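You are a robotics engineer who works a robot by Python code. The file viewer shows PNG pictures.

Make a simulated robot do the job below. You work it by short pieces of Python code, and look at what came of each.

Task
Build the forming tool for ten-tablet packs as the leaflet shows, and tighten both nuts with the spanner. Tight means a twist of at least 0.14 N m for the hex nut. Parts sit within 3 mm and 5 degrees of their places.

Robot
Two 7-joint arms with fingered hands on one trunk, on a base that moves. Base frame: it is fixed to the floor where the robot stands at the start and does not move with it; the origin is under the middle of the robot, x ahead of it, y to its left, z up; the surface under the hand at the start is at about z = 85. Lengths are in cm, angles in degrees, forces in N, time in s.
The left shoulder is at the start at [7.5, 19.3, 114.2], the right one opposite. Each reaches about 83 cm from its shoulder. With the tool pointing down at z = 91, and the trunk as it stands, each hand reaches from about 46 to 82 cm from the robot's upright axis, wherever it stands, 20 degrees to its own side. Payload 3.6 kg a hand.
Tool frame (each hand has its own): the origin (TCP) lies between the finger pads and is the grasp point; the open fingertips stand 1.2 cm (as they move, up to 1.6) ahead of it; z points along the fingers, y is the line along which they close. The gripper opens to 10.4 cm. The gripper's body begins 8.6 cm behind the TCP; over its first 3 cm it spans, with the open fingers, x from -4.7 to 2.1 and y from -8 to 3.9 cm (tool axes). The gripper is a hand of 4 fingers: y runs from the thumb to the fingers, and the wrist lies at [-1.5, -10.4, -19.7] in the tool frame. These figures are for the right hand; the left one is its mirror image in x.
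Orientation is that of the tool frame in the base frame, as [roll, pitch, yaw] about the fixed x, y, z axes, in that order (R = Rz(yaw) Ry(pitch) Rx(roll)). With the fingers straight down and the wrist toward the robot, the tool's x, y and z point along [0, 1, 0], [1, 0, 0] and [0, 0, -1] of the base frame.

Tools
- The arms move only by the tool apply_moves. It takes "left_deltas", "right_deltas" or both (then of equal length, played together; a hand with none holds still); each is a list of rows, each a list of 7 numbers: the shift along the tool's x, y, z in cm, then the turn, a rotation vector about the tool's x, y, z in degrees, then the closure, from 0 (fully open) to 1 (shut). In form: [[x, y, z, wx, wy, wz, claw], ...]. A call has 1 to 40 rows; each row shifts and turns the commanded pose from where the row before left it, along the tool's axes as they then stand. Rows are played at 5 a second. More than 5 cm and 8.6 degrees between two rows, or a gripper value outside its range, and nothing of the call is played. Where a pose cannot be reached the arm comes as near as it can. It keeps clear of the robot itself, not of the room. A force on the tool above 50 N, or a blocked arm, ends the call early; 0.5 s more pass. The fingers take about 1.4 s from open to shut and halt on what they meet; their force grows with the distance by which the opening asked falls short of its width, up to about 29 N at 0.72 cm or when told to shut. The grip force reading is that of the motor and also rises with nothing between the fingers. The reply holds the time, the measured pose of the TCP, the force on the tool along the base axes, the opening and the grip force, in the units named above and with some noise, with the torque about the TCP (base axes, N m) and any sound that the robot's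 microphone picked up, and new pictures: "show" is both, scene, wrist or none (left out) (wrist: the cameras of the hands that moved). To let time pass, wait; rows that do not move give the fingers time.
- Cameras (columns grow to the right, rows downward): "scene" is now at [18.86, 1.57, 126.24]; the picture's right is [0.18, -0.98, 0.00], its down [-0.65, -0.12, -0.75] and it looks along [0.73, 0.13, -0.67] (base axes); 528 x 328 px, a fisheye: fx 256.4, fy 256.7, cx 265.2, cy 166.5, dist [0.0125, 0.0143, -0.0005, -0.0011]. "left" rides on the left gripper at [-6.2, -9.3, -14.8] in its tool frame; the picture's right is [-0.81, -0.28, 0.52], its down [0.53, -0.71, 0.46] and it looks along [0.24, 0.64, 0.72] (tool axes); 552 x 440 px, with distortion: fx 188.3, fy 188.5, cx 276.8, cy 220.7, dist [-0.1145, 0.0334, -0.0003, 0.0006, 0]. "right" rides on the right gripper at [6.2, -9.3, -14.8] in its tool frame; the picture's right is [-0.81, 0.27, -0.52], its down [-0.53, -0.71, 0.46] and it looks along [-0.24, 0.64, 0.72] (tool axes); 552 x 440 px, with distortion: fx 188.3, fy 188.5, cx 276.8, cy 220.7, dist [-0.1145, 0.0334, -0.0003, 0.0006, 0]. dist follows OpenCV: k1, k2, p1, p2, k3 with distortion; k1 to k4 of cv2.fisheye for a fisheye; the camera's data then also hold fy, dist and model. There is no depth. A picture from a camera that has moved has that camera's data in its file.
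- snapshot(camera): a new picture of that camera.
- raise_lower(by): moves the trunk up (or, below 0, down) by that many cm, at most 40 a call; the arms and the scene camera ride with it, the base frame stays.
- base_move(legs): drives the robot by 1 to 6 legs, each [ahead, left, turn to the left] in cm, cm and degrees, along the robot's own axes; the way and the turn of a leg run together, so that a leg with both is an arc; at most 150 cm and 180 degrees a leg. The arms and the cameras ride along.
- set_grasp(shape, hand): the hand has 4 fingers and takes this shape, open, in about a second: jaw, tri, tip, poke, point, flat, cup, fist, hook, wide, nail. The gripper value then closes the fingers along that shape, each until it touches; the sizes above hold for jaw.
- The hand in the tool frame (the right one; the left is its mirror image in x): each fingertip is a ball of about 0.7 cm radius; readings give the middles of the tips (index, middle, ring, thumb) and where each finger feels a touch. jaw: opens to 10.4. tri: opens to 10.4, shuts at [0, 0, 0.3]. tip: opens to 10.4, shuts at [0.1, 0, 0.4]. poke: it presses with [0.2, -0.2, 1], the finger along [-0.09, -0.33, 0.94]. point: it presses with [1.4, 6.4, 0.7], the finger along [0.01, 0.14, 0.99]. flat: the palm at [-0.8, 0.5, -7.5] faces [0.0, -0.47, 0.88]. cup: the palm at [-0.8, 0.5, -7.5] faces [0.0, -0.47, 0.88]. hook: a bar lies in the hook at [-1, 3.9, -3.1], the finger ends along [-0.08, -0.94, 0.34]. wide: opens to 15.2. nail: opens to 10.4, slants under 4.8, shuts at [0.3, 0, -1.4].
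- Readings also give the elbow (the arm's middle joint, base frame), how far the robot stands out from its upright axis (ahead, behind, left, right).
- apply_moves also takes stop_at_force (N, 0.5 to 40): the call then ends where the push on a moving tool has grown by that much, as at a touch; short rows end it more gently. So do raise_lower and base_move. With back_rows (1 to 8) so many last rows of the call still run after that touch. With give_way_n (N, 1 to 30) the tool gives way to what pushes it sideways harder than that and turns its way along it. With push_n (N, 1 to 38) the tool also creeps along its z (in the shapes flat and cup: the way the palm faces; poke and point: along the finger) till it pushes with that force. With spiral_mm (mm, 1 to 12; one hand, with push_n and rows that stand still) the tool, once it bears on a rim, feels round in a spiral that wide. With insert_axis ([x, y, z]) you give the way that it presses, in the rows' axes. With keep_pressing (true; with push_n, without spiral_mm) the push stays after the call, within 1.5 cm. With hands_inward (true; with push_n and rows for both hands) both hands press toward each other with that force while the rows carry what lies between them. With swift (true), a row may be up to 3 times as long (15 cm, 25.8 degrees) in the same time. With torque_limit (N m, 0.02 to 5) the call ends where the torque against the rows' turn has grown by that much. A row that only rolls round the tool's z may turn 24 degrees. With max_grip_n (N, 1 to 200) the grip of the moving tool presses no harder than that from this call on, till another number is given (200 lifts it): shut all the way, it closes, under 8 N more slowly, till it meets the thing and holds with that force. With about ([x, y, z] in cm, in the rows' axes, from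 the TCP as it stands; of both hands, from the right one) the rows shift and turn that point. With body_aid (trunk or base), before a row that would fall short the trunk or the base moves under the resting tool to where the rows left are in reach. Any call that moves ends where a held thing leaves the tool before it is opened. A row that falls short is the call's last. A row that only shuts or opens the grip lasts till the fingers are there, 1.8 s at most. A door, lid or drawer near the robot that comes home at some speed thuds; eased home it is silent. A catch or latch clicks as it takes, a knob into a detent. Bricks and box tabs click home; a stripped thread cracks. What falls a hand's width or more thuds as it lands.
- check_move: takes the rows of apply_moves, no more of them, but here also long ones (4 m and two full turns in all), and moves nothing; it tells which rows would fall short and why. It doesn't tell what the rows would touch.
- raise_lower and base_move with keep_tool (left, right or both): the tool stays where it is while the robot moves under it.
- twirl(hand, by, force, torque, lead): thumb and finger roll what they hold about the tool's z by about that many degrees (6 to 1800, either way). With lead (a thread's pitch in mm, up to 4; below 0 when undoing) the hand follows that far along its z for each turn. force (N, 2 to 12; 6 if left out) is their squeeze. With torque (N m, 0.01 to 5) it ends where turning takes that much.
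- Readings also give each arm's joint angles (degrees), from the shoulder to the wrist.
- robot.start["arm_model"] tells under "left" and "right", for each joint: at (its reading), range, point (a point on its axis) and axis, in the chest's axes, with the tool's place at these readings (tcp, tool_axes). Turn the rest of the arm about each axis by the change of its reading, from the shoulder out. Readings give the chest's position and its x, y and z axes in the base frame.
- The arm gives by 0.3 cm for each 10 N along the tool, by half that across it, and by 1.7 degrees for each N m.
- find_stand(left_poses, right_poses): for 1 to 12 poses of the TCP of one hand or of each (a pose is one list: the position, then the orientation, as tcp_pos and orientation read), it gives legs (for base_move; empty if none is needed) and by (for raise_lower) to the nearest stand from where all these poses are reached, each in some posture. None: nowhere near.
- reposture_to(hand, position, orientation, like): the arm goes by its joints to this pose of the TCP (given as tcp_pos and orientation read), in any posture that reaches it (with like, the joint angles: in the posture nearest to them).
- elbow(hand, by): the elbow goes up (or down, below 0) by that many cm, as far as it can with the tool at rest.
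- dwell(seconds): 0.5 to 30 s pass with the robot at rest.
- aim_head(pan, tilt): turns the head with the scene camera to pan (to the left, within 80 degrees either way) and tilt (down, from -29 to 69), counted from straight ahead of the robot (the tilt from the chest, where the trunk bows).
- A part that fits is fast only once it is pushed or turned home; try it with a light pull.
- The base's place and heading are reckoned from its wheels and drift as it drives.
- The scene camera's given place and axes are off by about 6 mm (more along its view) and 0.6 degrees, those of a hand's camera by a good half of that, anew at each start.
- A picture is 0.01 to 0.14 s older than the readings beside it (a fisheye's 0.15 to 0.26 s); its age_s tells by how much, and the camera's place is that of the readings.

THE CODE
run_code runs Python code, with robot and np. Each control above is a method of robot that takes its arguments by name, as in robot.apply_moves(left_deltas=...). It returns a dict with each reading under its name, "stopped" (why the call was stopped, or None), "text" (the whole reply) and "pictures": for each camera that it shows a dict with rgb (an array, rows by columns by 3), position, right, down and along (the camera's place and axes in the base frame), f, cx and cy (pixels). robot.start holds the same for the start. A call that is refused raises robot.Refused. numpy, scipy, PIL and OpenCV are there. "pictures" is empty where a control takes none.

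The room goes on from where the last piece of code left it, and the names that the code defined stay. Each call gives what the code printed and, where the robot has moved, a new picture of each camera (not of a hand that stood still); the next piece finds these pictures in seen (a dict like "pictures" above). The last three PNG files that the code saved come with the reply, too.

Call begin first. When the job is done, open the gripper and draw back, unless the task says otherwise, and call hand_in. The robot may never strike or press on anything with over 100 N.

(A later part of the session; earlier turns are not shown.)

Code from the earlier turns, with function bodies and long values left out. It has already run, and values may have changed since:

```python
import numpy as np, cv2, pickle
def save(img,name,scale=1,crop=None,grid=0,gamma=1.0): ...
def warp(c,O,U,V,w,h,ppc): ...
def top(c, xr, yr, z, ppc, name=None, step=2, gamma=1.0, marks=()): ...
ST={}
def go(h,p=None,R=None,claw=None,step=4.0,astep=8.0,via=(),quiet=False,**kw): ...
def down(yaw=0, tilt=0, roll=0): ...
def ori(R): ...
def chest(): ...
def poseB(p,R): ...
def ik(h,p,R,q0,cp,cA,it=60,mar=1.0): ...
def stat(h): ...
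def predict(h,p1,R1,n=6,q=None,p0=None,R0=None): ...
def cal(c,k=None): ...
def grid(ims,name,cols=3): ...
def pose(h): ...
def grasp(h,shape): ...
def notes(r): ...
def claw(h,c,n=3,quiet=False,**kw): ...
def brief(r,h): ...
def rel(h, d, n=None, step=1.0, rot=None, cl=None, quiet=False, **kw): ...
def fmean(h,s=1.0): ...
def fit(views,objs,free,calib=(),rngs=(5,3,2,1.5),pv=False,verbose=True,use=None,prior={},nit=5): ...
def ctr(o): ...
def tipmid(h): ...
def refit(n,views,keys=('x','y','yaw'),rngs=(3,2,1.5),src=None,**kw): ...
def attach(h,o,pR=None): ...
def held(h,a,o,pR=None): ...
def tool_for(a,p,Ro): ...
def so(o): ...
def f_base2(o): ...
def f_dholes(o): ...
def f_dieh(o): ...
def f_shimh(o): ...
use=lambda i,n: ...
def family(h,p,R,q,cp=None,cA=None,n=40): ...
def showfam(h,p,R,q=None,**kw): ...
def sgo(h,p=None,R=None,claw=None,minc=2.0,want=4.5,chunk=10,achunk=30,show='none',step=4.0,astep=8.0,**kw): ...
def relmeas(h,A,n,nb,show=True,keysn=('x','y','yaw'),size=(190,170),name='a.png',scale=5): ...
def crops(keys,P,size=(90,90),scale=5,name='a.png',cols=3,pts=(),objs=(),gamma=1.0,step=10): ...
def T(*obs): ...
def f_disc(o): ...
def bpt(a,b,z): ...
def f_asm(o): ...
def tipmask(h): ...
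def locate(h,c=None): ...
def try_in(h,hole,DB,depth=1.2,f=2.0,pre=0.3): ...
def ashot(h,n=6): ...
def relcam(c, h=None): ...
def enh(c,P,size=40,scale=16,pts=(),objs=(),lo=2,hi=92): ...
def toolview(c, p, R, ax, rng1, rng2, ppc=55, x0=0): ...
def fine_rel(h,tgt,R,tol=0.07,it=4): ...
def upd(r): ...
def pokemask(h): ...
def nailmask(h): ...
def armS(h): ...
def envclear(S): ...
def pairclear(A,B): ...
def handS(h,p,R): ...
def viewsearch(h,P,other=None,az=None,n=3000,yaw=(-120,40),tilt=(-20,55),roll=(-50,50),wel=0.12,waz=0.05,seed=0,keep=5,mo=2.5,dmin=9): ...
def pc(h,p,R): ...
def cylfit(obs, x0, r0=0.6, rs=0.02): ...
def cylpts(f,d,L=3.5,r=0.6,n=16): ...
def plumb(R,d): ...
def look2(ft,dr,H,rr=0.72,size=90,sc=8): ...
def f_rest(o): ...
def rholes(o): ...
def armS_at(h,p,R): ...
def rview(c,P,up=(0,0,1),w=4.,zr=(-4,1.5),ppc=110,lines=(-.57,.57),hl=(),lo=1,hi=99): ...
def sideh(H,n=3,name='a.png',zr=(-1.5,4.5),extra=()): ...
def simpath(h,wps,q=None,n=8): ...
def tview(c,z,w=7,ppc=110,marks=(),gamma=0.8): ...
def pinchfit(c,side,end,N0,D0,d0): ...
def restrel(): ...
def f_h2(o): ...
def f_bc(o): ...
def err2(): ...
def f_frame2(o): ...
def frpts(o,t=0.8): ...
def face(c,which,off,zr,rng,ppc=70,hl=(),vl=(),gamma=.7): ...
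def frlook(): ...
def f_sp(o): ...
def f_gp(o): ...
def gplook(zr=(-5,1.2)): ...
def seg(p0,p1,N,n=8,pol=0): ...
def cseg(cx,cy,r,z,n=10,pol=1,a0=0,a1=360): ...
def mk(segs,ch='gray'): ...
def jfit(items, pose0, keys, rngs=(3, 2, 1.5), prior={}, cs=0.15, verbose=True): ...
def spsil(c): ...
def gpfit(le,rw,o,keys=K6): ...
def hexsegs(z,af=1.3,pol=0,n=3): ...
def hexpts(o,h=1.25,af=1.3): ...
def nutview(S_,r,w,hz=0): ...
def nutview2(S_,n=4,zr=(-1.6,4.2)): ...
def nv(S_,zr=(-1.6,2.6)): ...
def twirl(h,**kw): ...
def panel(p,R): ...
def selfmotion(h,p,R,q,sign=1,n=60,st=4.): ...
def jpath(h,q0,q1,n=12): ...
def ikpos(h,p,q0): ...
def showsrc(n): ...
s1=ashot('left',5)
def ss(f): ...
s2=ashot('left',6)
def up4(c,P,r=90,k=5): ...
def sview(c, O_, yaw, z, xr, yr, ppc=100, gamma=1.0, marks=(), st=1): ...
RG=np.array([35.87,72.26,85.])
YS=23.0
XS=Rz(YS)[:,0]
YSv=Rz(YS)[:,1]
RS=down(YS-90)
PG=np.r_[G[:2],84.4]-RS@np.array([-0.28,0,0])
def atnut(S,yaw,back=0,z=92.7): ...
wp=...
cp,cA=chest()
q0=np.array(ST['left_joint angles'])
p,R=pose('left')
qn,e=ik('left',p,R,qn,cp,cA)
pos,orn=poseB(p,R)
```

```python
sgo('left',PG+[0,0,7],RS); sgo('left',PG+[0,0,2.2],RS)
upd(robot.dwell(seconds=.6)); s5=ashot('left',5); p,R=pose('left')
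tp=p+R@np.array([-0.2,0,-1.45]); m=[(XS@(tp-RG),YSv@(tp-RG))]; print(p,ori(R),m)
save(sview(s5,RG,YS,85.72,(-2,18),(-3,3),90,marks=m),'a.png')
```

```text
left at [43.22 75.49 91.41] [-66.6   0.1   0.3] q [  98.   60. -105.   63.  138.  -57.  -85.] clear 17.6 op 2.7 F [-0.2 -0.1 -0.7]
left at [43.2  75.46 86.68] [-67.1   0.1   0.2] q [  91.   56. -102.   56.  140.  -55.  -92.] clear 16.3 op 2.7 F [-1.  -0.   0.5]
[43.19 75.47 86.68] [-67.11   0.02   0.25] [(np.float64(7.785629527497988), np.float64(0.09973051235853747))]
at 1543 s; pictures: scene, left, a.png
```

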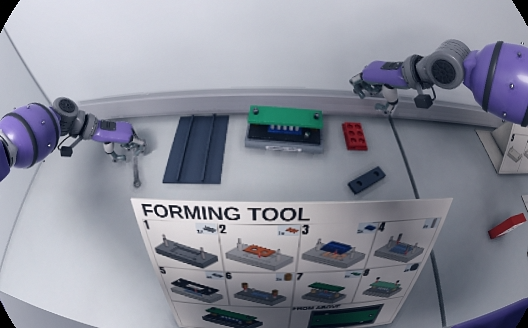

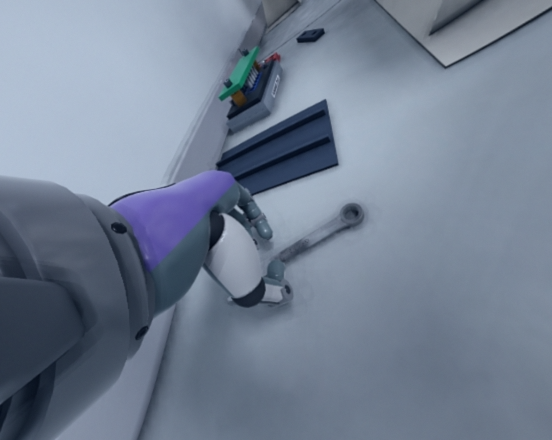

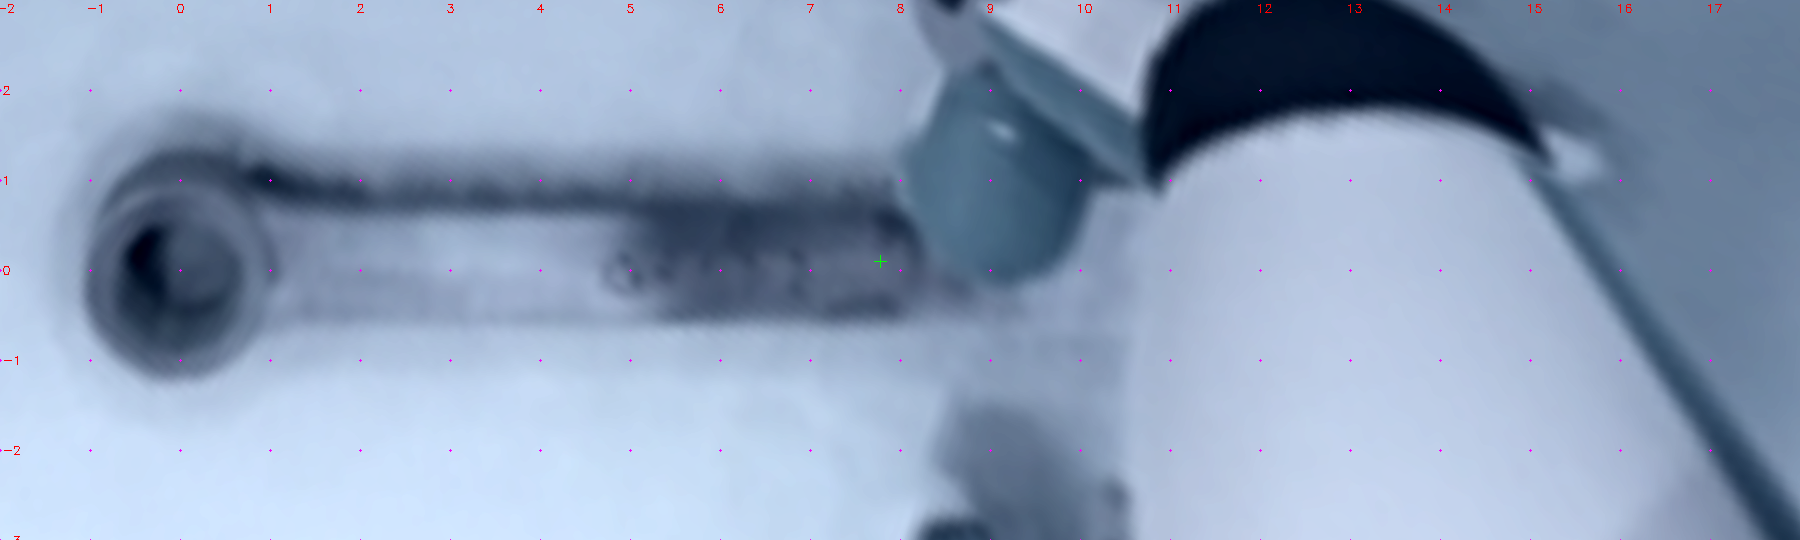

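```python
rel('left',np.r_[-0.1*YSv[:2],-1.6],step=0.4,stop_at_force=4,quiet=True)
r=rel('left',[0,0,-1.0],step=0.08,stop_at_force=3)
upd(robot.dwell(seconds=.5)); s6=ashot('left',4); PGRASP=pose('left')
save(tview(s6,-1.3,w=8,ppc=100),'a.png')
```

```text
t 1547.7 left p [43.36 75.22 84.23] ytr [-67.3   0.    0.3] F [-1.6  0.6  1.3] T [-0.01 -0.03  0.01] op 2.74 gf 0.1 clr 15.4 STOP: stopped in row 13 (left hand): the force on the tool changed by as much as was asked; the commanded pose now lies on the row's line, as far along as the tool got ['left_touch: [[-0.63, 1.5, -0.69], -, -, -]', "stopped in row 13 (left hand): the force on the tool changed by as much as was asked; the commanded pose now lies on the row's line, as far along as the tool got"]
at 1548 s; pictures: scene, left, a.png
```

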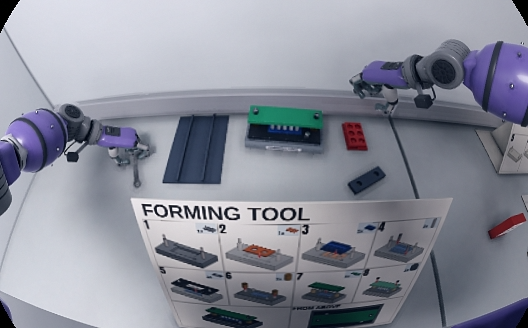

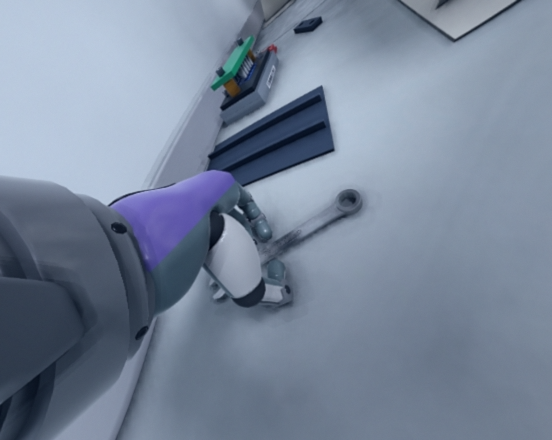

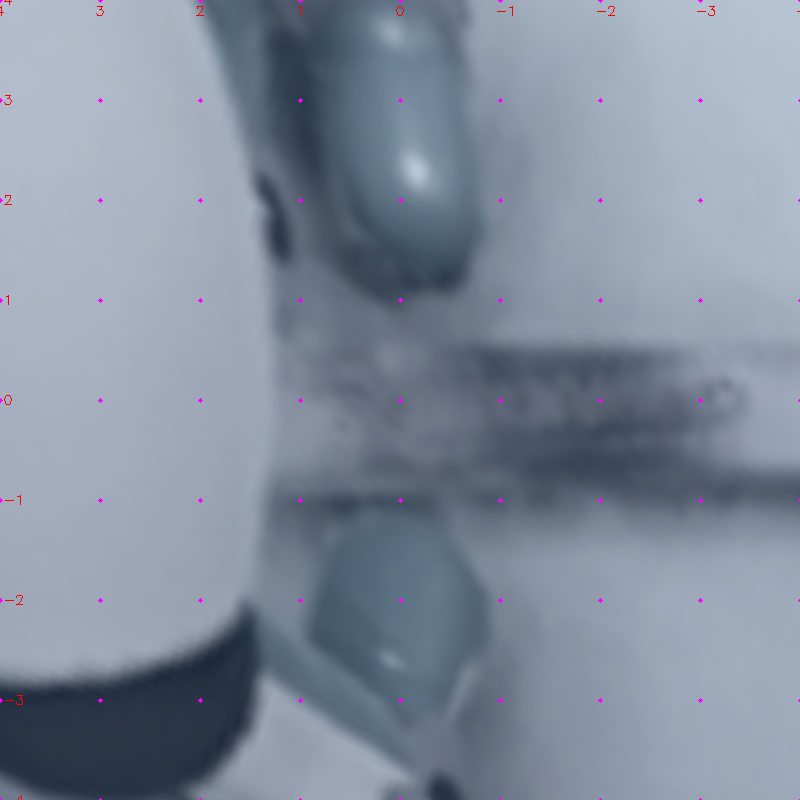

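```python
r=claw('left',1.0,n=5,max_grip_n=5,push_n=3); brief(r,'left')
r=claw('left',1.0,n=3,max_grip_n=10); brief(r,'left')
s7=ashot('left',4)
save(tview(s7,-1.35,w=8,ppc=100),'a.png')
save(sview(s7,RG,YS,85.72,(-2,18),(-3,3),90),'b.png')
```

```text
left claw 1.0 op 0.95 gf 5.2 tips [[-0.43, 1.02, -1.34], [0.87, -0.34, -5.67], [2.51, -0.57, -6.32], [-0.3, -1.35, -1.57]] F [-0.3  0.8  3. ] ['left_mean force: [0.56, 0.33, 2.98]', 'left_touch: [[-0.3, 0.61, -1.11], -, -, [-0.34, -0.85, -1.15]]', 'right_mean force: [-0.14, 0.19, -0.04]']
t 1550.5 left p [43.39 75.49 84.34] ytr [-67.2   0.1   0.3] F [-0.3  0.8  3. ] T [-0.02  0.03 -0.02] op 0.95 gf 5.2 clr 15.4  ['left_mean force: [0.56, 0.33, 2.98]', 'left_touch: [[-0.3, 0.61, -1.11], -, -, [-0.34, -0.85, -1.15]]', 'right_mean force: [-0.14, 0.19, -0.04]']
left claw 1.0 op 0.95 gf 5.4 tips [[-0.43, 1.02, -1.34], [0.88, -0.27, -5.47], [2.44, -0.59, -6.21], [-0.3, -1.35, -1.57]] F [1.1 0.7 2.8] ['left_mean force: [0.53, 0.73, 3.63]', 'left_touch: [[-0.23, 0.58, -1.14], -, -, [-0.26, -0.87, -1.2]]', 'right_mean force: [-0.09, 0.29, 0.31]']
t 1551.2 left p [43.39 75.49 84.35] ytr [-67.2   0.1   0.3] F [1.1 0.7 2.8] T [-0.02  0.03 -0.01] op 0.95 gf 5.4 clr 15.4  ['left_mean force: [0.53, 0.73, 3.63]', 'left_touch: [[-0.23, 0.58, -1.14], -, -, [-0.26, -0.87, -1.2]]', 'right_mean force: [-0.09, 0.29, 0.31]']
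at 1551 s; pictures: scene, left, a.png, b.png
```

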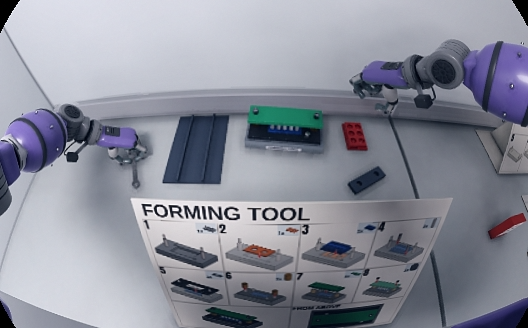

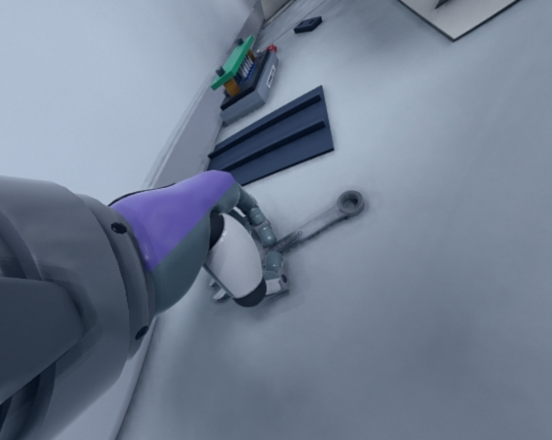

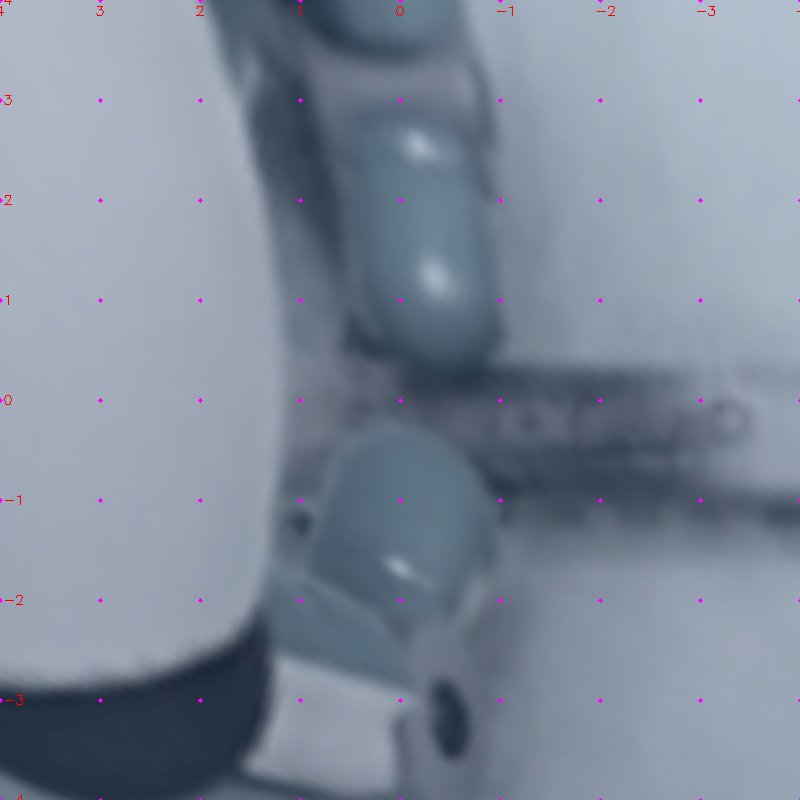

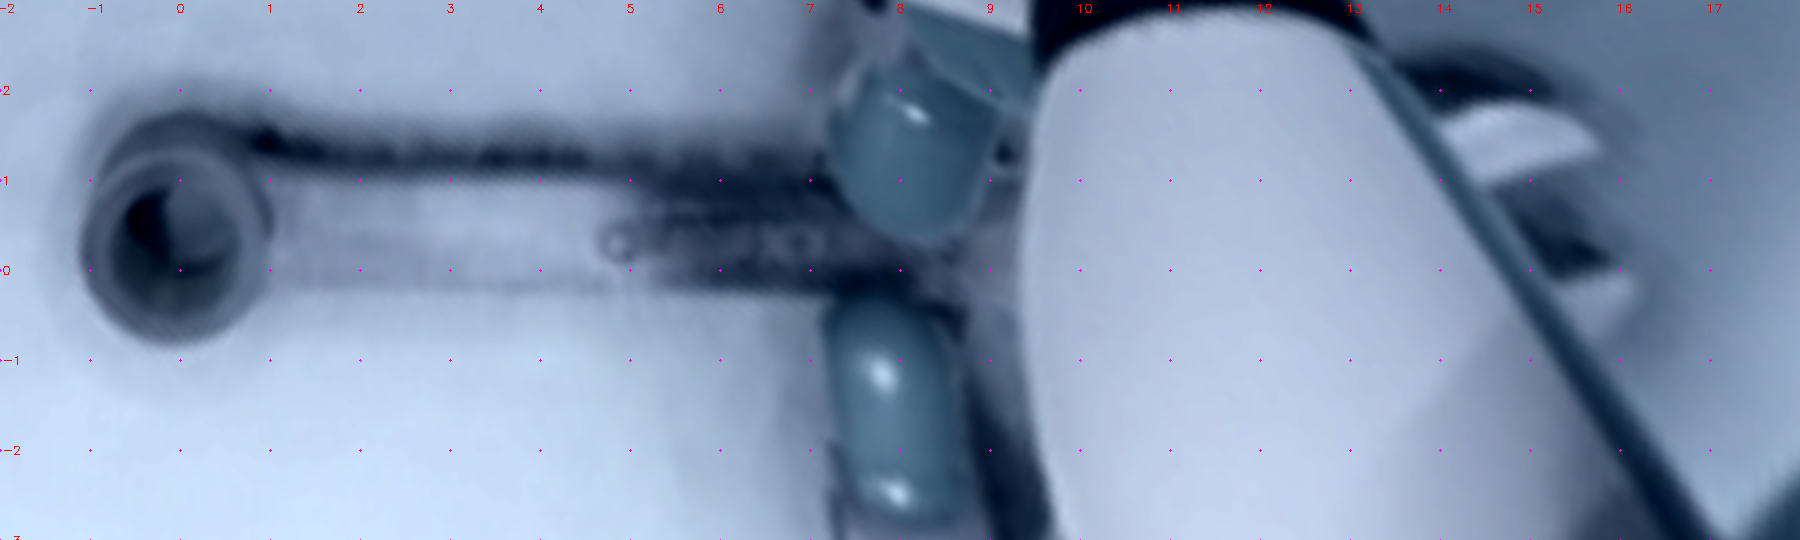

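```python
PGRASP=pose('left')
r=rel('left',[0,0,1.3],step=0.3)
print(fmean('left',1.0)); s8=ashot('left',4); brief(ST,'left') if False else None
def tvw(c,z,xr=(-10,10),yr=(-3,3),ppc=90,marks=(),gamma=1.0):
    p,R=c['tcp']; img=warp(cal(c),p+R@[xr[0],yr[0],z],R[:,0],R[:,1],xr[1]-xr[0],yr[1]-yr[0],ppc).astype(np.float32)
    a,b=np.percentile(img,[.5,99.5]); img=np.ascontiguousarray((255*np.clip((img-a)/(b-a),0,1)**gamma).astype(np.uint8))
    for x in np.arange(np.ceil(xr[0]),xr[1]):
        cv2.putText(img,'%g'%x,(int((x-xr[0])*ppc)-4,12),0,.4,(255,0,0),1)
        for y in np.arange(np.ceil(yr[0]),yr[1]): cv2.circle(img,(int((x-xr[0])*ppc),int((y-yr[0])*ppc)),1,(255,0,255),-1)
    for y in np.arange(np.ceil(yr[0]),yr[1]): cv2.putText(img,'%g'%y,(2,int((y-yr[0])*ppc)+4),0,.4,(255,0,0),1)
    for m in marks: cv2.drawMarker(img,(int((m[0]-xr[0])*ppc),int((m[1]-yr[0])*ppc)),(0,255,0),cv2.MARKER_CROSS,12,1)
    return img
grid([tvw(s7,-1.35),tvw(s8,-1.35)],'a.png',1)
print(ST['left_grip_force'],ST['left_opening'],ST['left_fingertips'])
```

```text
t 1552.7 left p [43.45 75.32 85.66] ytr [-67.1   0.1   0.2] F [-0.4 -0.  -0.5] T [-0.01 -0.03  0.01] op 0.61 gf 10.0 clr 15.8  ['left_touch: [[-0.34, 0.4, -1.17], -, -, [-0.63, -0.9, -0.71]]']
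(array([ 0.41, -0.28, -0.8 ]), array([0.04, 0.01, 0.02]))
9.9 0.46 [[-0.36, 0.69, -1.32], [0.88, -0.19, -5.88], [2.51, -0.36, -6.46], [-0.36, -1.37, -1.39]]
at 1554 s; pictures: scene, left, a.png
```

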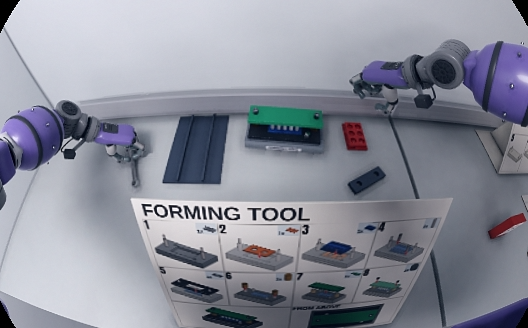

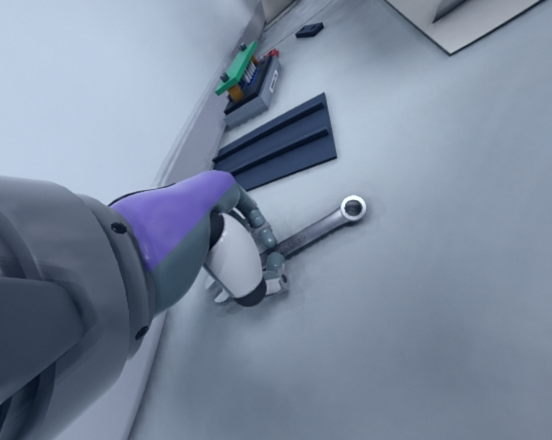

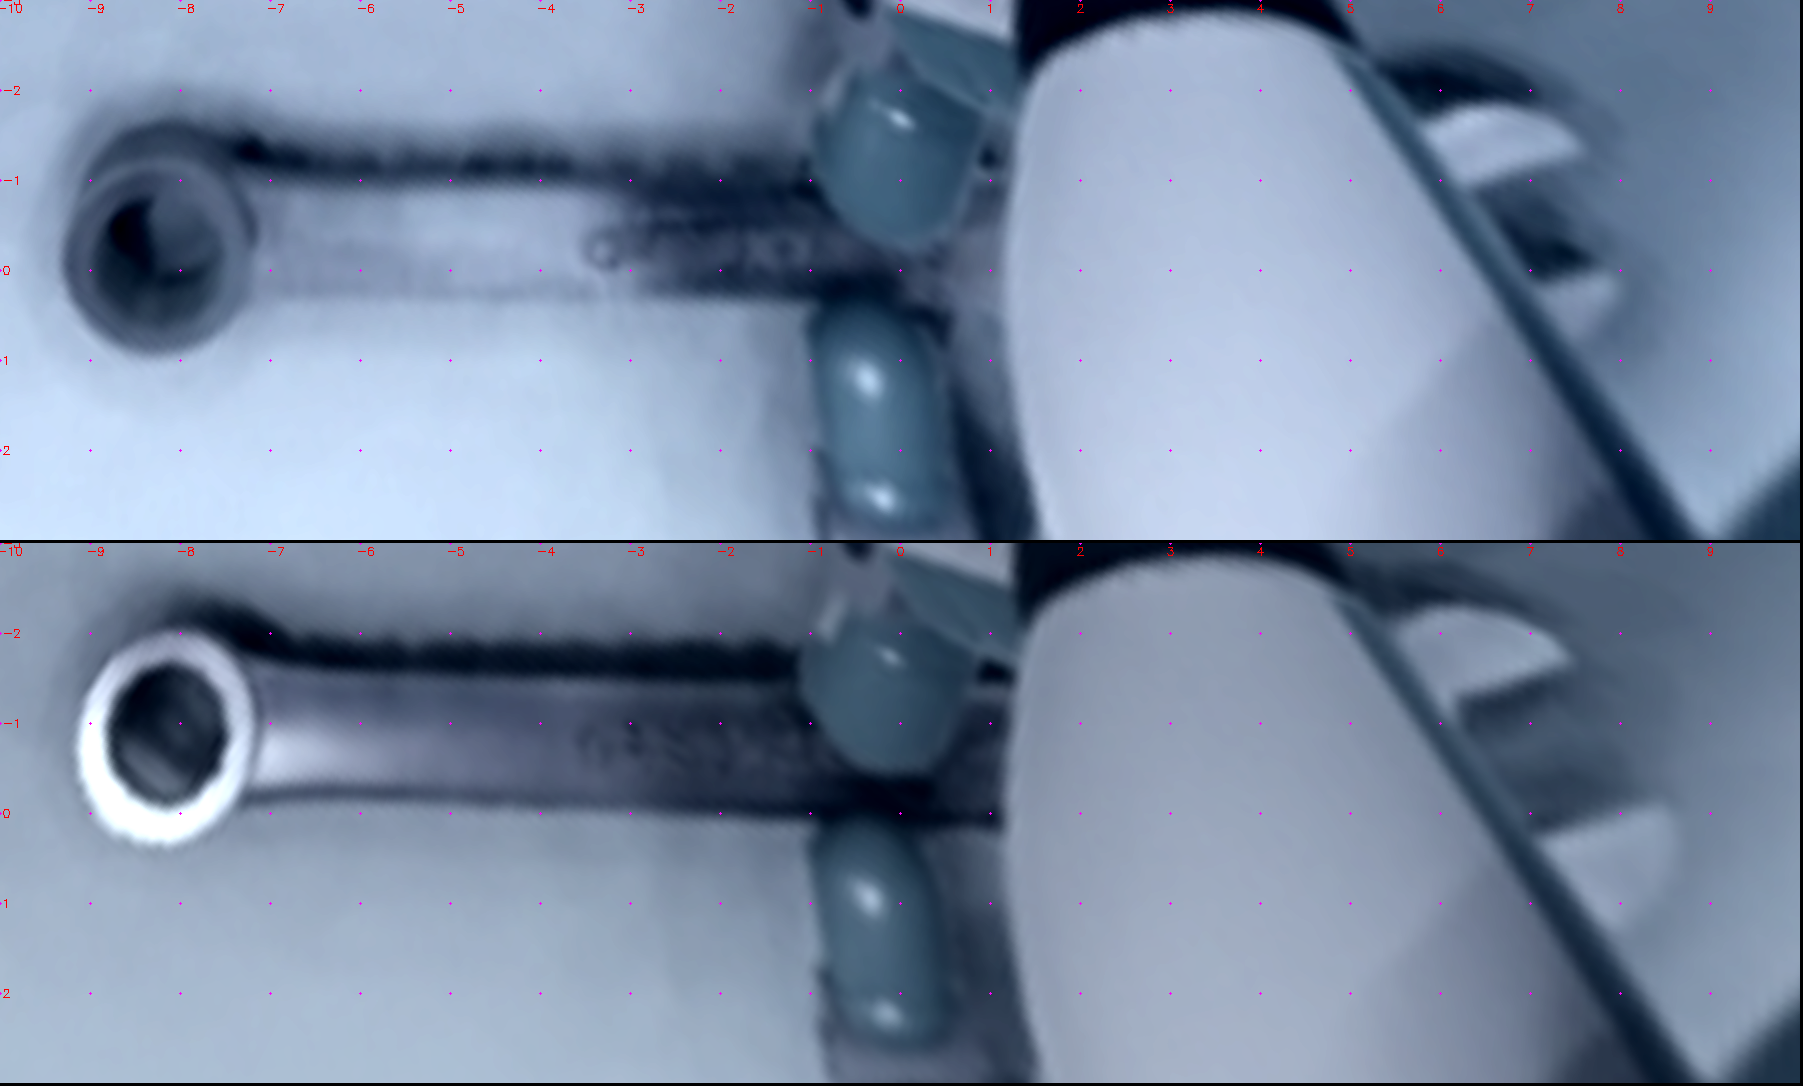

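```python
r=rel('left',[0,0,-1.3],step=0.25,stop_at_force=3,max_grip_n=5)
r=claw('left',0.8,n=4)
upd(robot.dwell(seconds=.5)); s9=ashot('left',4)
save(sview(s9,RG,YS,85.72,(-2,18),(-3,3),90),'b.png'); print(pose('left')[0])
```

```text
t 1555.5 left p [43.45 75.43 84.6 ] ytr [-67.1   0.    0.3] F [-0.  -0.5 -0.3] T [-0.01  0.03  0.  ] op 0.61 gf 4.8 clr 15.5 STOP: stopped in row 6 (left hand): the force on the tool changed by as much as was asked; the commanded pose now lies on the row's line, as far along as the tool got ['left_touch: [[-0.17, 0.54, -0.86], -, -, [0.0, -0.78, -0.84]]', "stopped in row 6 (left hand): the force on the tool changed by as much as was asked; the commanded pose now lies on the row's line, as far along as the tool got"]
left claw 0.8 op 2.21 gf 0.1 tips [[-0.21, 1.85, -1.32], [0.91, -0.36, -4.72], [2.5, -0.7, -5.48], [-0.27, -1.84, -1.51]] F [-0.1 -0.1  0.1] ['left_mean force: [0.04, 0.02, 0.13]', 'right_mean force: [0.26, 0.07, -0.08]']
[43.45 75.42 84.59]
at 1558 s; pictures: scene, left, b.png
```

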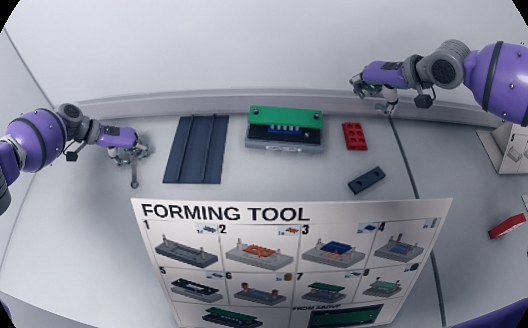

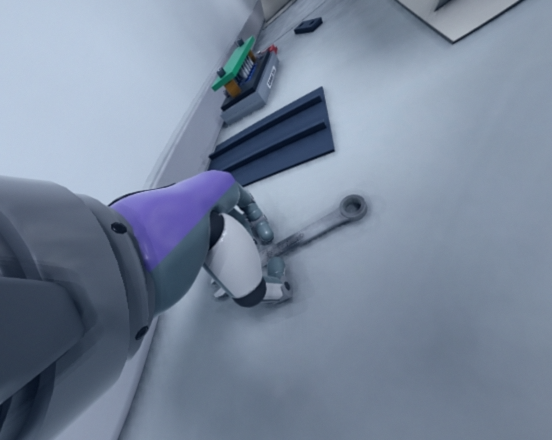

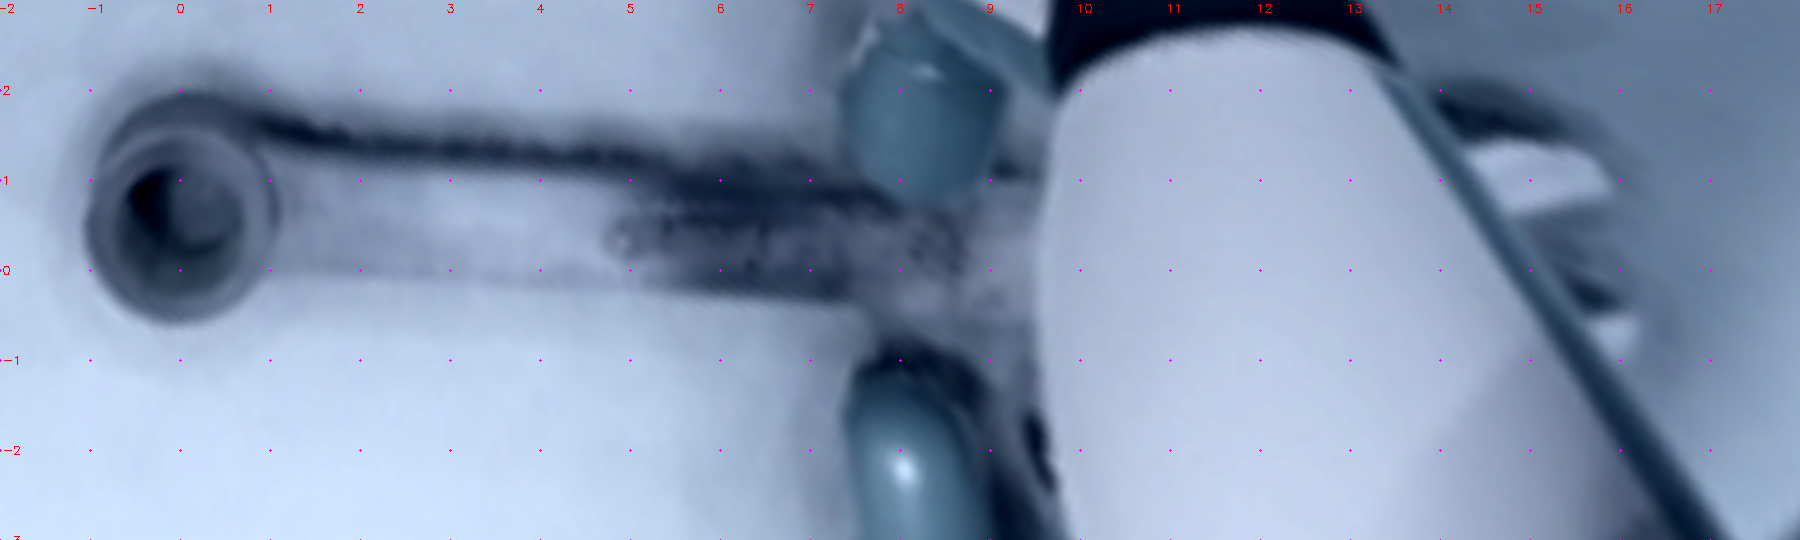

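```python
grid([top(cal(c),(34,61),(48,68),86.5,36) for c in (s1,s2)],'a.png',2)
grid([top(cal(c),(34,61),(48,68),85.3,36) for c in (s1,s2)],'b.png',2)
```

```text
at 1558 s; pictures: a.png, b.png
```

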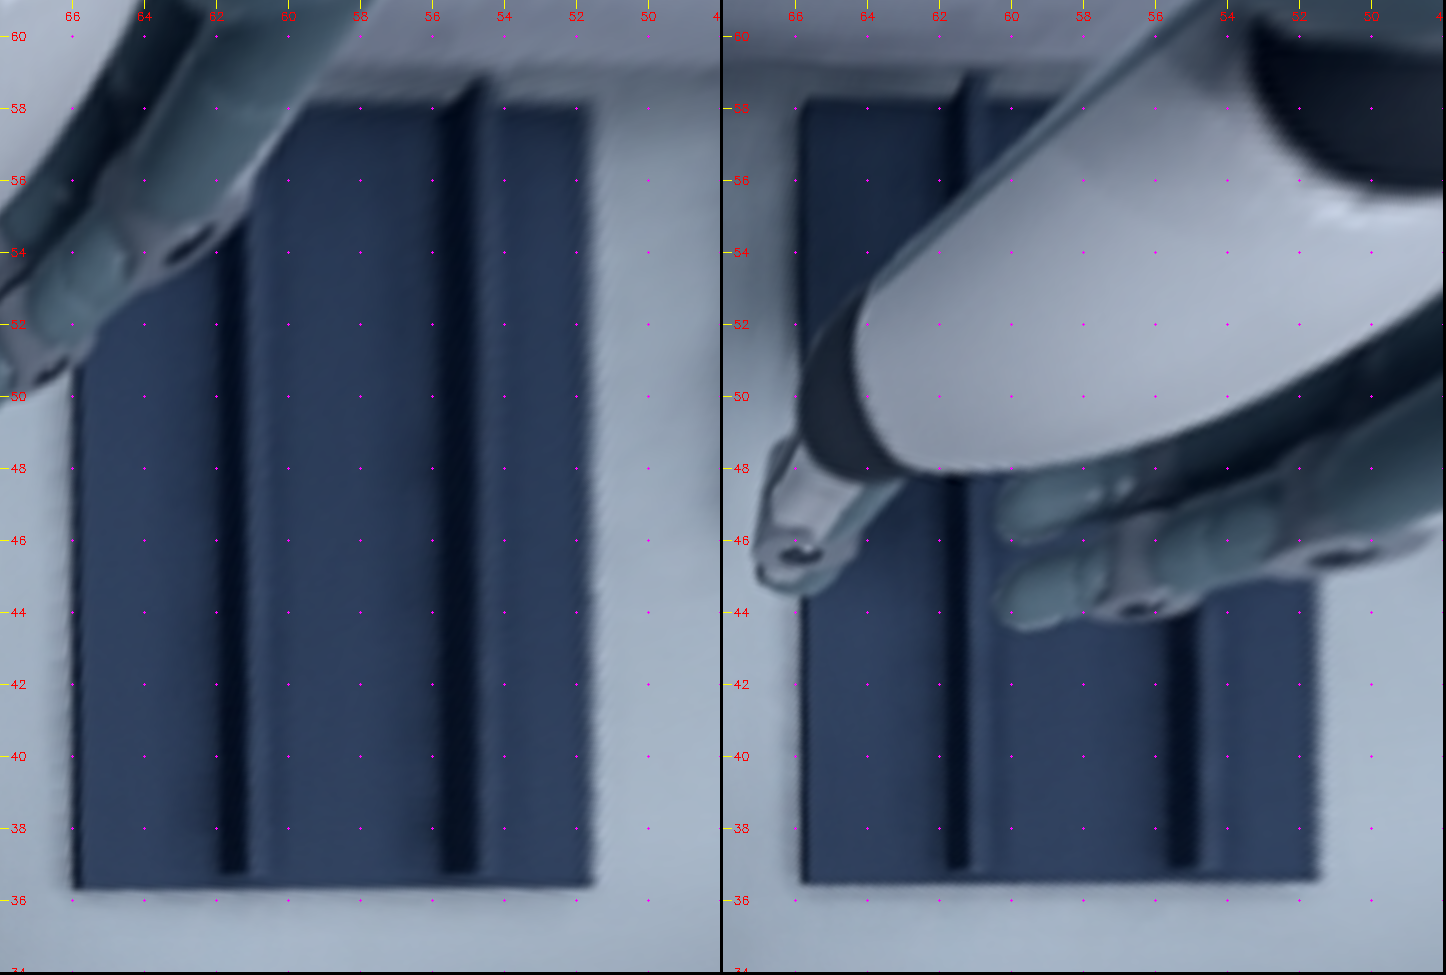

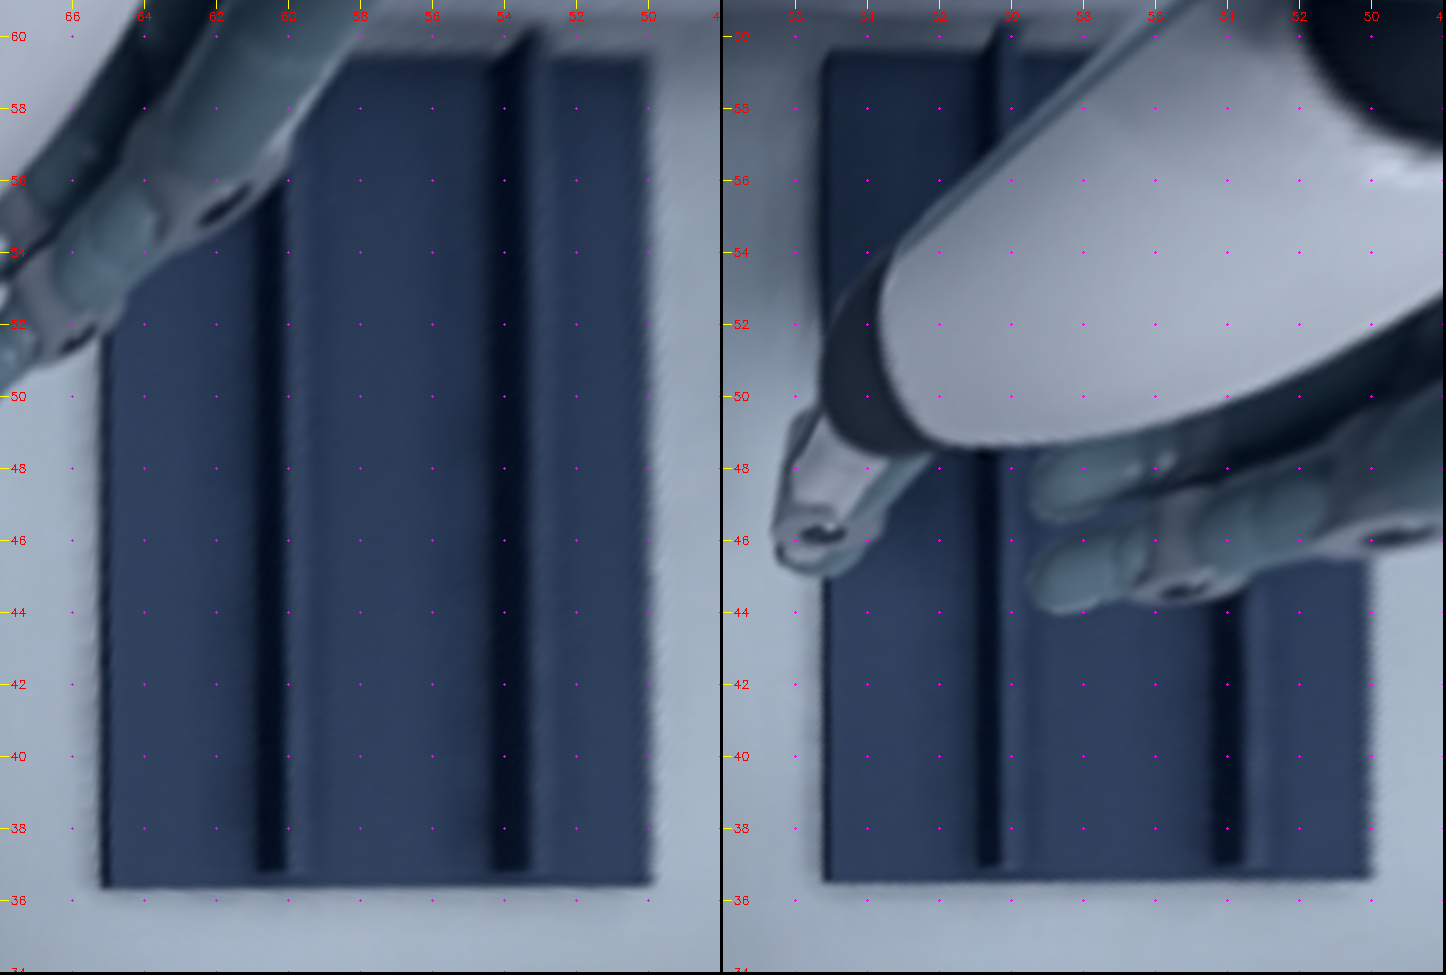

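```python
YS2=YS-2.7; G2=RG+7.8*XS+0.17*YSv
R1=down(YS2-90,4); P1=np.r_[G2[:2],85.75]-R1@np.array([-0.3,-0.1,-1.42]); print(P1)
R2=down(-22,4); P2=np.array([46,58.2,87.05])-R2@np.array([-0.3,-0.1,-1.42])
simpath('left',[(P1+[0,0,2.5],R1),(P2+[0,0,1.2],R2),(P2,R2)],n=8)
claw('left',0.76); rel('left',[0,0,0.4],n=2,quiet=True)
go('left',P1+[0,0,0.55],R1,step=0.3,astep=2,quiet=True)
r=rel('left',[0,0,-0.9],step=0.08,stop_at_force=3)
r=claw('left',1.0,n=5,max_grip_n=5,push_n=3.5); brief(r,'left')
s7=ashot('left',3)
r=rel('left',[0,0,0.9],step=0.3); s8=ashot('left',2)
grid([tvw(s7,-1.35),tvw(s8,-1.35)],'a.png',1); print(ST['left_fingertips'])
```

```text
[43.33 75.38 84.34]
   [43.3 75.4 86.8] [-70.   4.   0.] q [ 87.  55. -97.  51. 142. -61. -97.] clr 15.6 err 0.00 min|q6| 56 el [ 15.  82. 118.]
   [46.3 58.4 86.8] [-22.   4.   0.] q [ 115.   41. -146.   93.  163.   13.  -50.] clr 11.3 err 2.15 min|q6| 0 el [ 21.  77. 127.]
   [46.3 58.4 85.6] [-22.   4.   0.] q [ 114.   40. -146.   92.  163.   14.  -50.] clr 11.1 err 2.11 min|q6| 14 el [ 21.  77. 126.]
left claw 0.76 op 2.49 gf 0.0 tips [[-0.31, 2.0, -1.48], [0.91, -0.36, -4.72], [2.5, -0.7, -5.48], [-0.34, -2.12, -1.4]] F [ 0.8 -0.6 -0.4] ['left_mean force: [-0.02, -0.02, 0.24]', 'right_mean force: [0.31, 0.02, -0.25]']
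t 1563.0 left p [43.44 75.28 84.41] ytr [-69.7   3.8  -0. ] F [-0.6  0.5  1.5] T [0.03 0.01 0.  ] op 2.51 gf 0.0 clr 14.8 STOP: stopped in row 12 (left hand): the force on the tool changed by as much as was asked; the commanded pose now lies on the row's line, as far along as the tool got ['left_touch: [-, -, -, [-0.03, -2.1, -0.78]]', "stopped in row 12 (left hand): the force on the tool changed by as much as was asked; the commanded pose now lies on the row's line, as far along as the tool got"]
left claw 1.0 op 0.88 gf 5.2 tips [[-0.36, 1.0, -1.38], [0.8, -0.24, -5.69], [2.45, -0.47, -6.39], [-0.31, -1.36, -1.61]] F [0.4 0.1 3.7] ['left_mean force: [0.01, 0.66, 3.63]', 'left_touch: [[-0.23, 0.53, -1.08], -, -, [-0.32, -0.75, -1.22]]', 'right_mean force: [0.03, 0.13, 0.11]']
t 1565.6 left p [43.44 75.58 84.38] ytr [-69.8   3.8  -0. ] F [0.4 0.1 3.7] T [0.   0.02 0.01] op 0.88 gf 5.2 clr 14.8  ['left_mean force: [0.01, 0.66, 3.63]', 'left_touch: [[-0.23, 0.53, -1.08], -, -, [-0.32, -0.75, -1.22]]', 'right_mean force: [0.03, 0.13, 0.11]']
t 1566.7 left p [43.4  75.34 85.07] ytr [-69.7   3.8  -0. ] F [ 0.3 -1.4 -0.3] T [ 0.02  0.01 -0.02] op 0.79 gf 4.5 clr 15.1  ['left_touch: [[-0.14, 0.47, -1.02], -, -, [-0.27, -0.78, -1.04]]']
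[[-0.38, 1.03, -1.3], [0.8, -0.24, -5.69], [2.45, -0.47, -6.39], [-0.29, -1.24, -1.46]]
at 1567 s; pictures: scene, left, a.png
```

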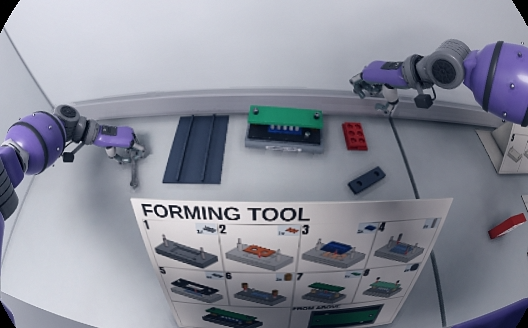

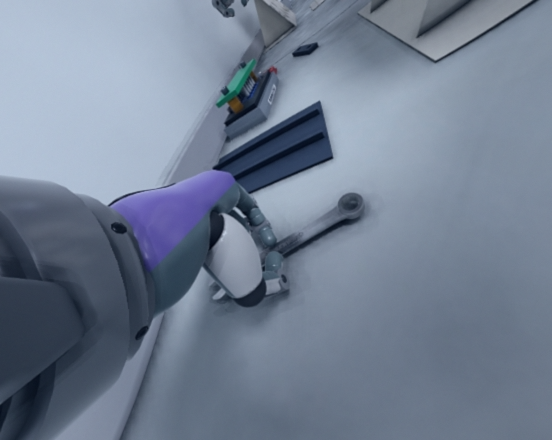

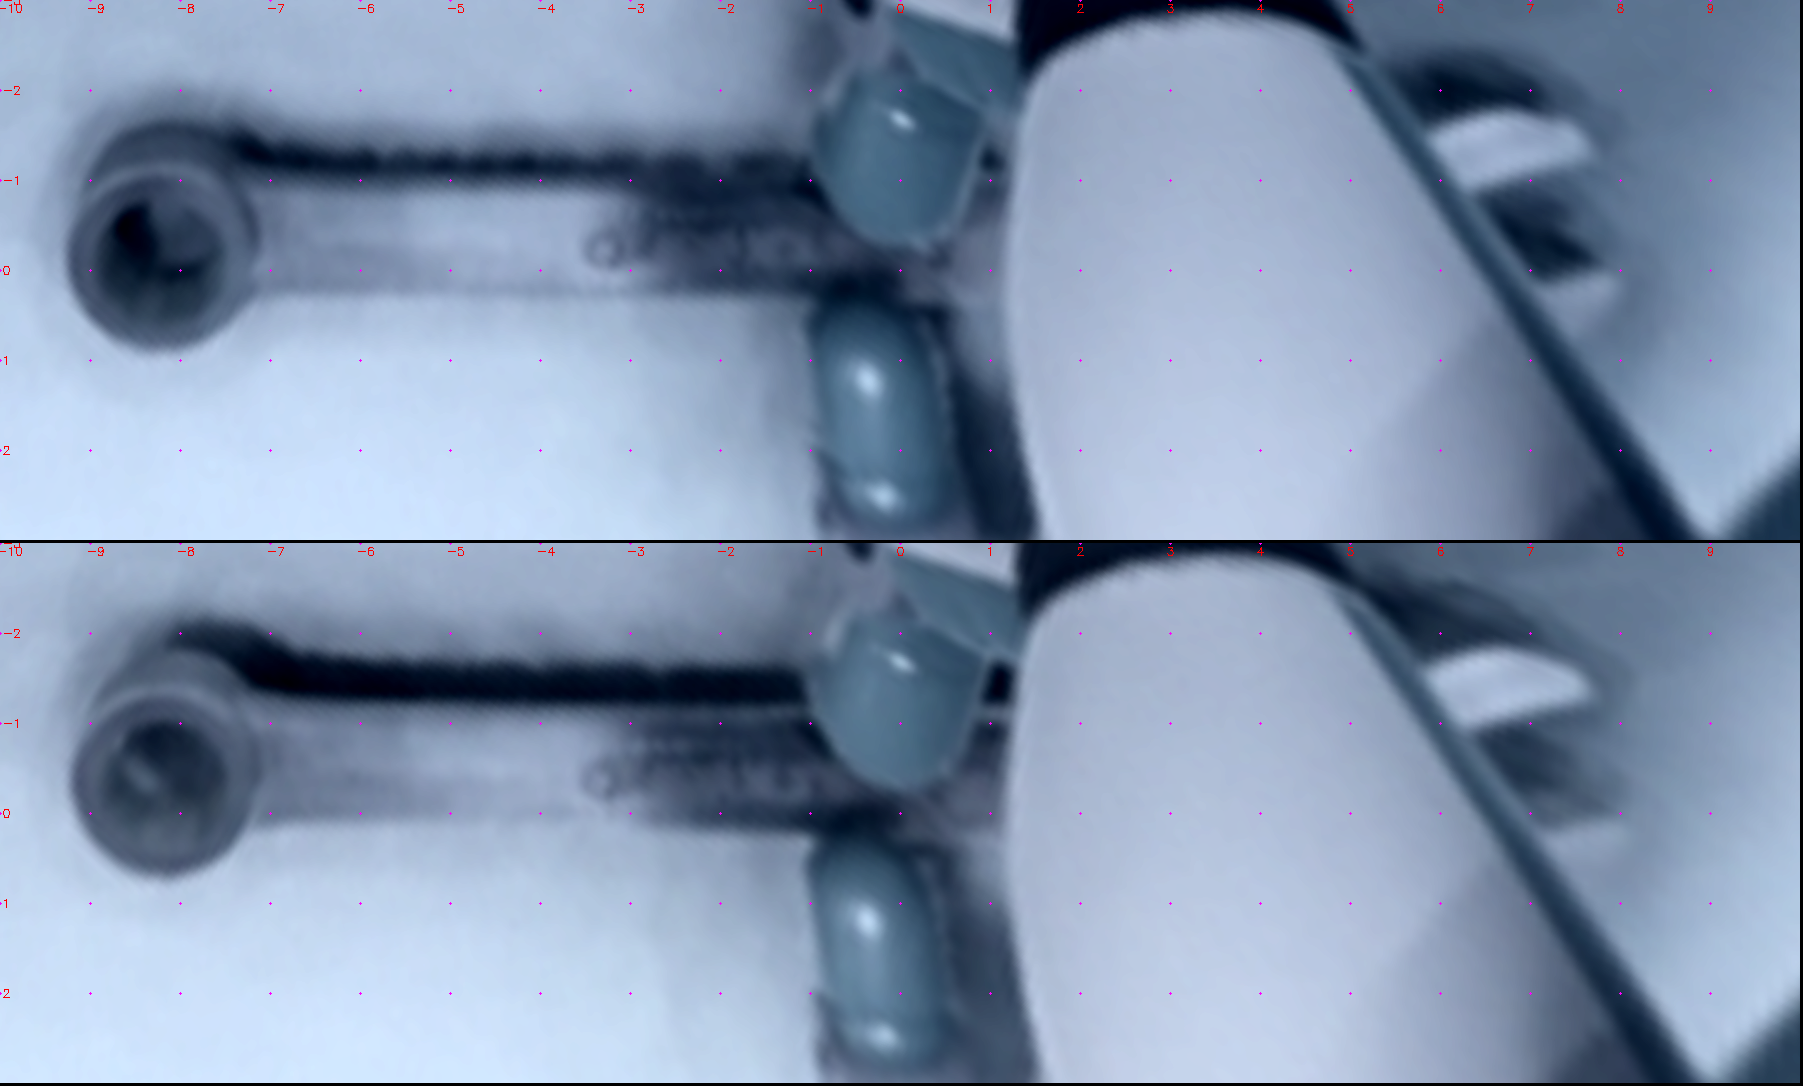

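```python
for u_,y_ in [(46,-35),(42,-30),(42,-22),(50,-30),(50,-22),(46,-45)]:
    print(u_,y_,end=' '); simpath('left',[((u_,58.4,86.5),down(y_,4))],n=6)
upd(robot.dwell(seconds=1.0)); s8b=ashot('left',2); print(ST['time'],ST['left_opening'],notes(ST))
grid([tvw(s8,-1.35),tvw(s8b,-1.35)],'a.png',1)
```

```text
46 -35    [46.  58.4 86.5] [-35.   4.  -0.] q [ 117.   40. -146.   90.  163.    4.  -58.] clr 11.6 err 0.33 min|q6| 4 el [ 21.  77. 127.]
42 -30    [42.  58.4 86.5] [-30.   4.   0.] q [  92.   58. -107.  102.   43.  -26.   42.] clr 7.4 err 0.02 min|q6| 13 el [ 14.  83. 120.]
42 -22    [42.  58.4 86.5] [-22.   4.   0.] q [  90.   57. -105.  105.   33.  -33.   58.] clr 7.3 err 0.03 min|q6| 8 el [ 14.  83. 119.]
50 -30    [50.  58.4 86.5] [-30.   4.   0.] q [ 115.   35. -146.   81.  163.    2.  -51.] clr 13.7 err 0.37 min|q6| 2 el [ 23.  74. 127.]
50 -22    [50.  58.4 86.5] [-22.   4.   0.] q [ 114.   35. -146.   83.  163.    7.  -45.] clr 13.3 err 1.62 min|q6| 1 el [ 23.  75. 126.]
46 -45    [46.  58.4 86.5] [-45.   4.  -0.] q [ 103.   48. -122.   86.  109.  -14.  -25.] clr 12.6 err 0.02 min|q6| 14 el [ 18.  80. 122.]
Traceback (most recent call last):
  File "code249", line 3, in <module>
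    upd(robot.dwell(seconds=1.0)); s8b=ashot('left',2); print(ST['time'],ST['left_opening'],notes(ST))
                                                                                            ~~~~~^^^^
KeyError: 'text'
at 1568 s; pictures: scene
```

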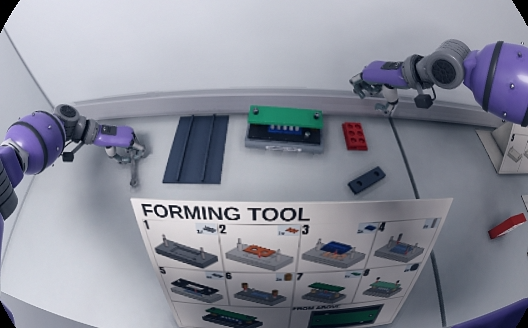

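```python
grid([tvw(s8,-1.35),tvw(s8b,-1.35)],'a.png',1); print(ST['left_opening'])
p,R=pose('left'); q0=np.array(ST['left_joint angles']); stat('left')
o=selfmotion('left',p,R,q0,-1,n=12)
for k in (3,7,11):
    print(o[k][0].round(),o[k][1].round())
    simpath('left',[((44,67,87.2),down(-50,4)),((45,58.4,87.2),down(-27,4))],q=o[k][0],n=6)
```

```text
0.79
left q [ 83.  52. -91.  47. 139. -62. -99.] clear 15.1 el [ 15.2  80.8 116.5]
[ 77.  52. -79.  47. 130. -64. -96.] [ 15.  81. 115.]
   [44.  67.  87.2] [-50.   4.   0.] q [ 82.  61. -89.  81. 115. -34. -52.] clr 15.7 err 0.00 min|q6| 34 el [ 12.  84. 118.]
   [45.  58.4 87.2] [-27.   4.  -0.] q [ 87.  55. -98.  97.  49. -30.  36.] clr 10.3 err 0.02 min|q6| 22 el [ 15.  82. 118.]
[ 72.  51. -67.  47. 122. -67. -93.] [ 14.  81. 114.]
   [44.  67.  87.2] [-50.   4.   0.] q [ 73.  60. -75.  81. 107. -39. -49.] clr 15.5 err 0.00 min|q6| 39 el [ 11.  84. 116.]
   [45.  58.4 87.2] [-27.   4.  -0.] q [ 75.  55. -82.  97.  50. -36.  28.] clr 10.3 err 0.01 min|q6| 30 el [ 13.  82. 115.]
[ 68.  50. -55.  47. 113. -70. -91.] [ 14.  80. 113.]
   [44.  67.  87.2] [-50.   4.   0.] q [ 64.  58. -61.  81.  99. -44. -47.] clr 15.2 err 0.00 min|q6| 44 el [ 10.  83. 114.]
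   [45.  58.4 87.2] [-27.   4.  -0.] q [ 64.  53. -66.  97.  50. -41.  20.] clr 10.3 err 0.00 min|q6| 36 el [ 12.  81. 112.]
at 1568 s; pictures: a.png
```

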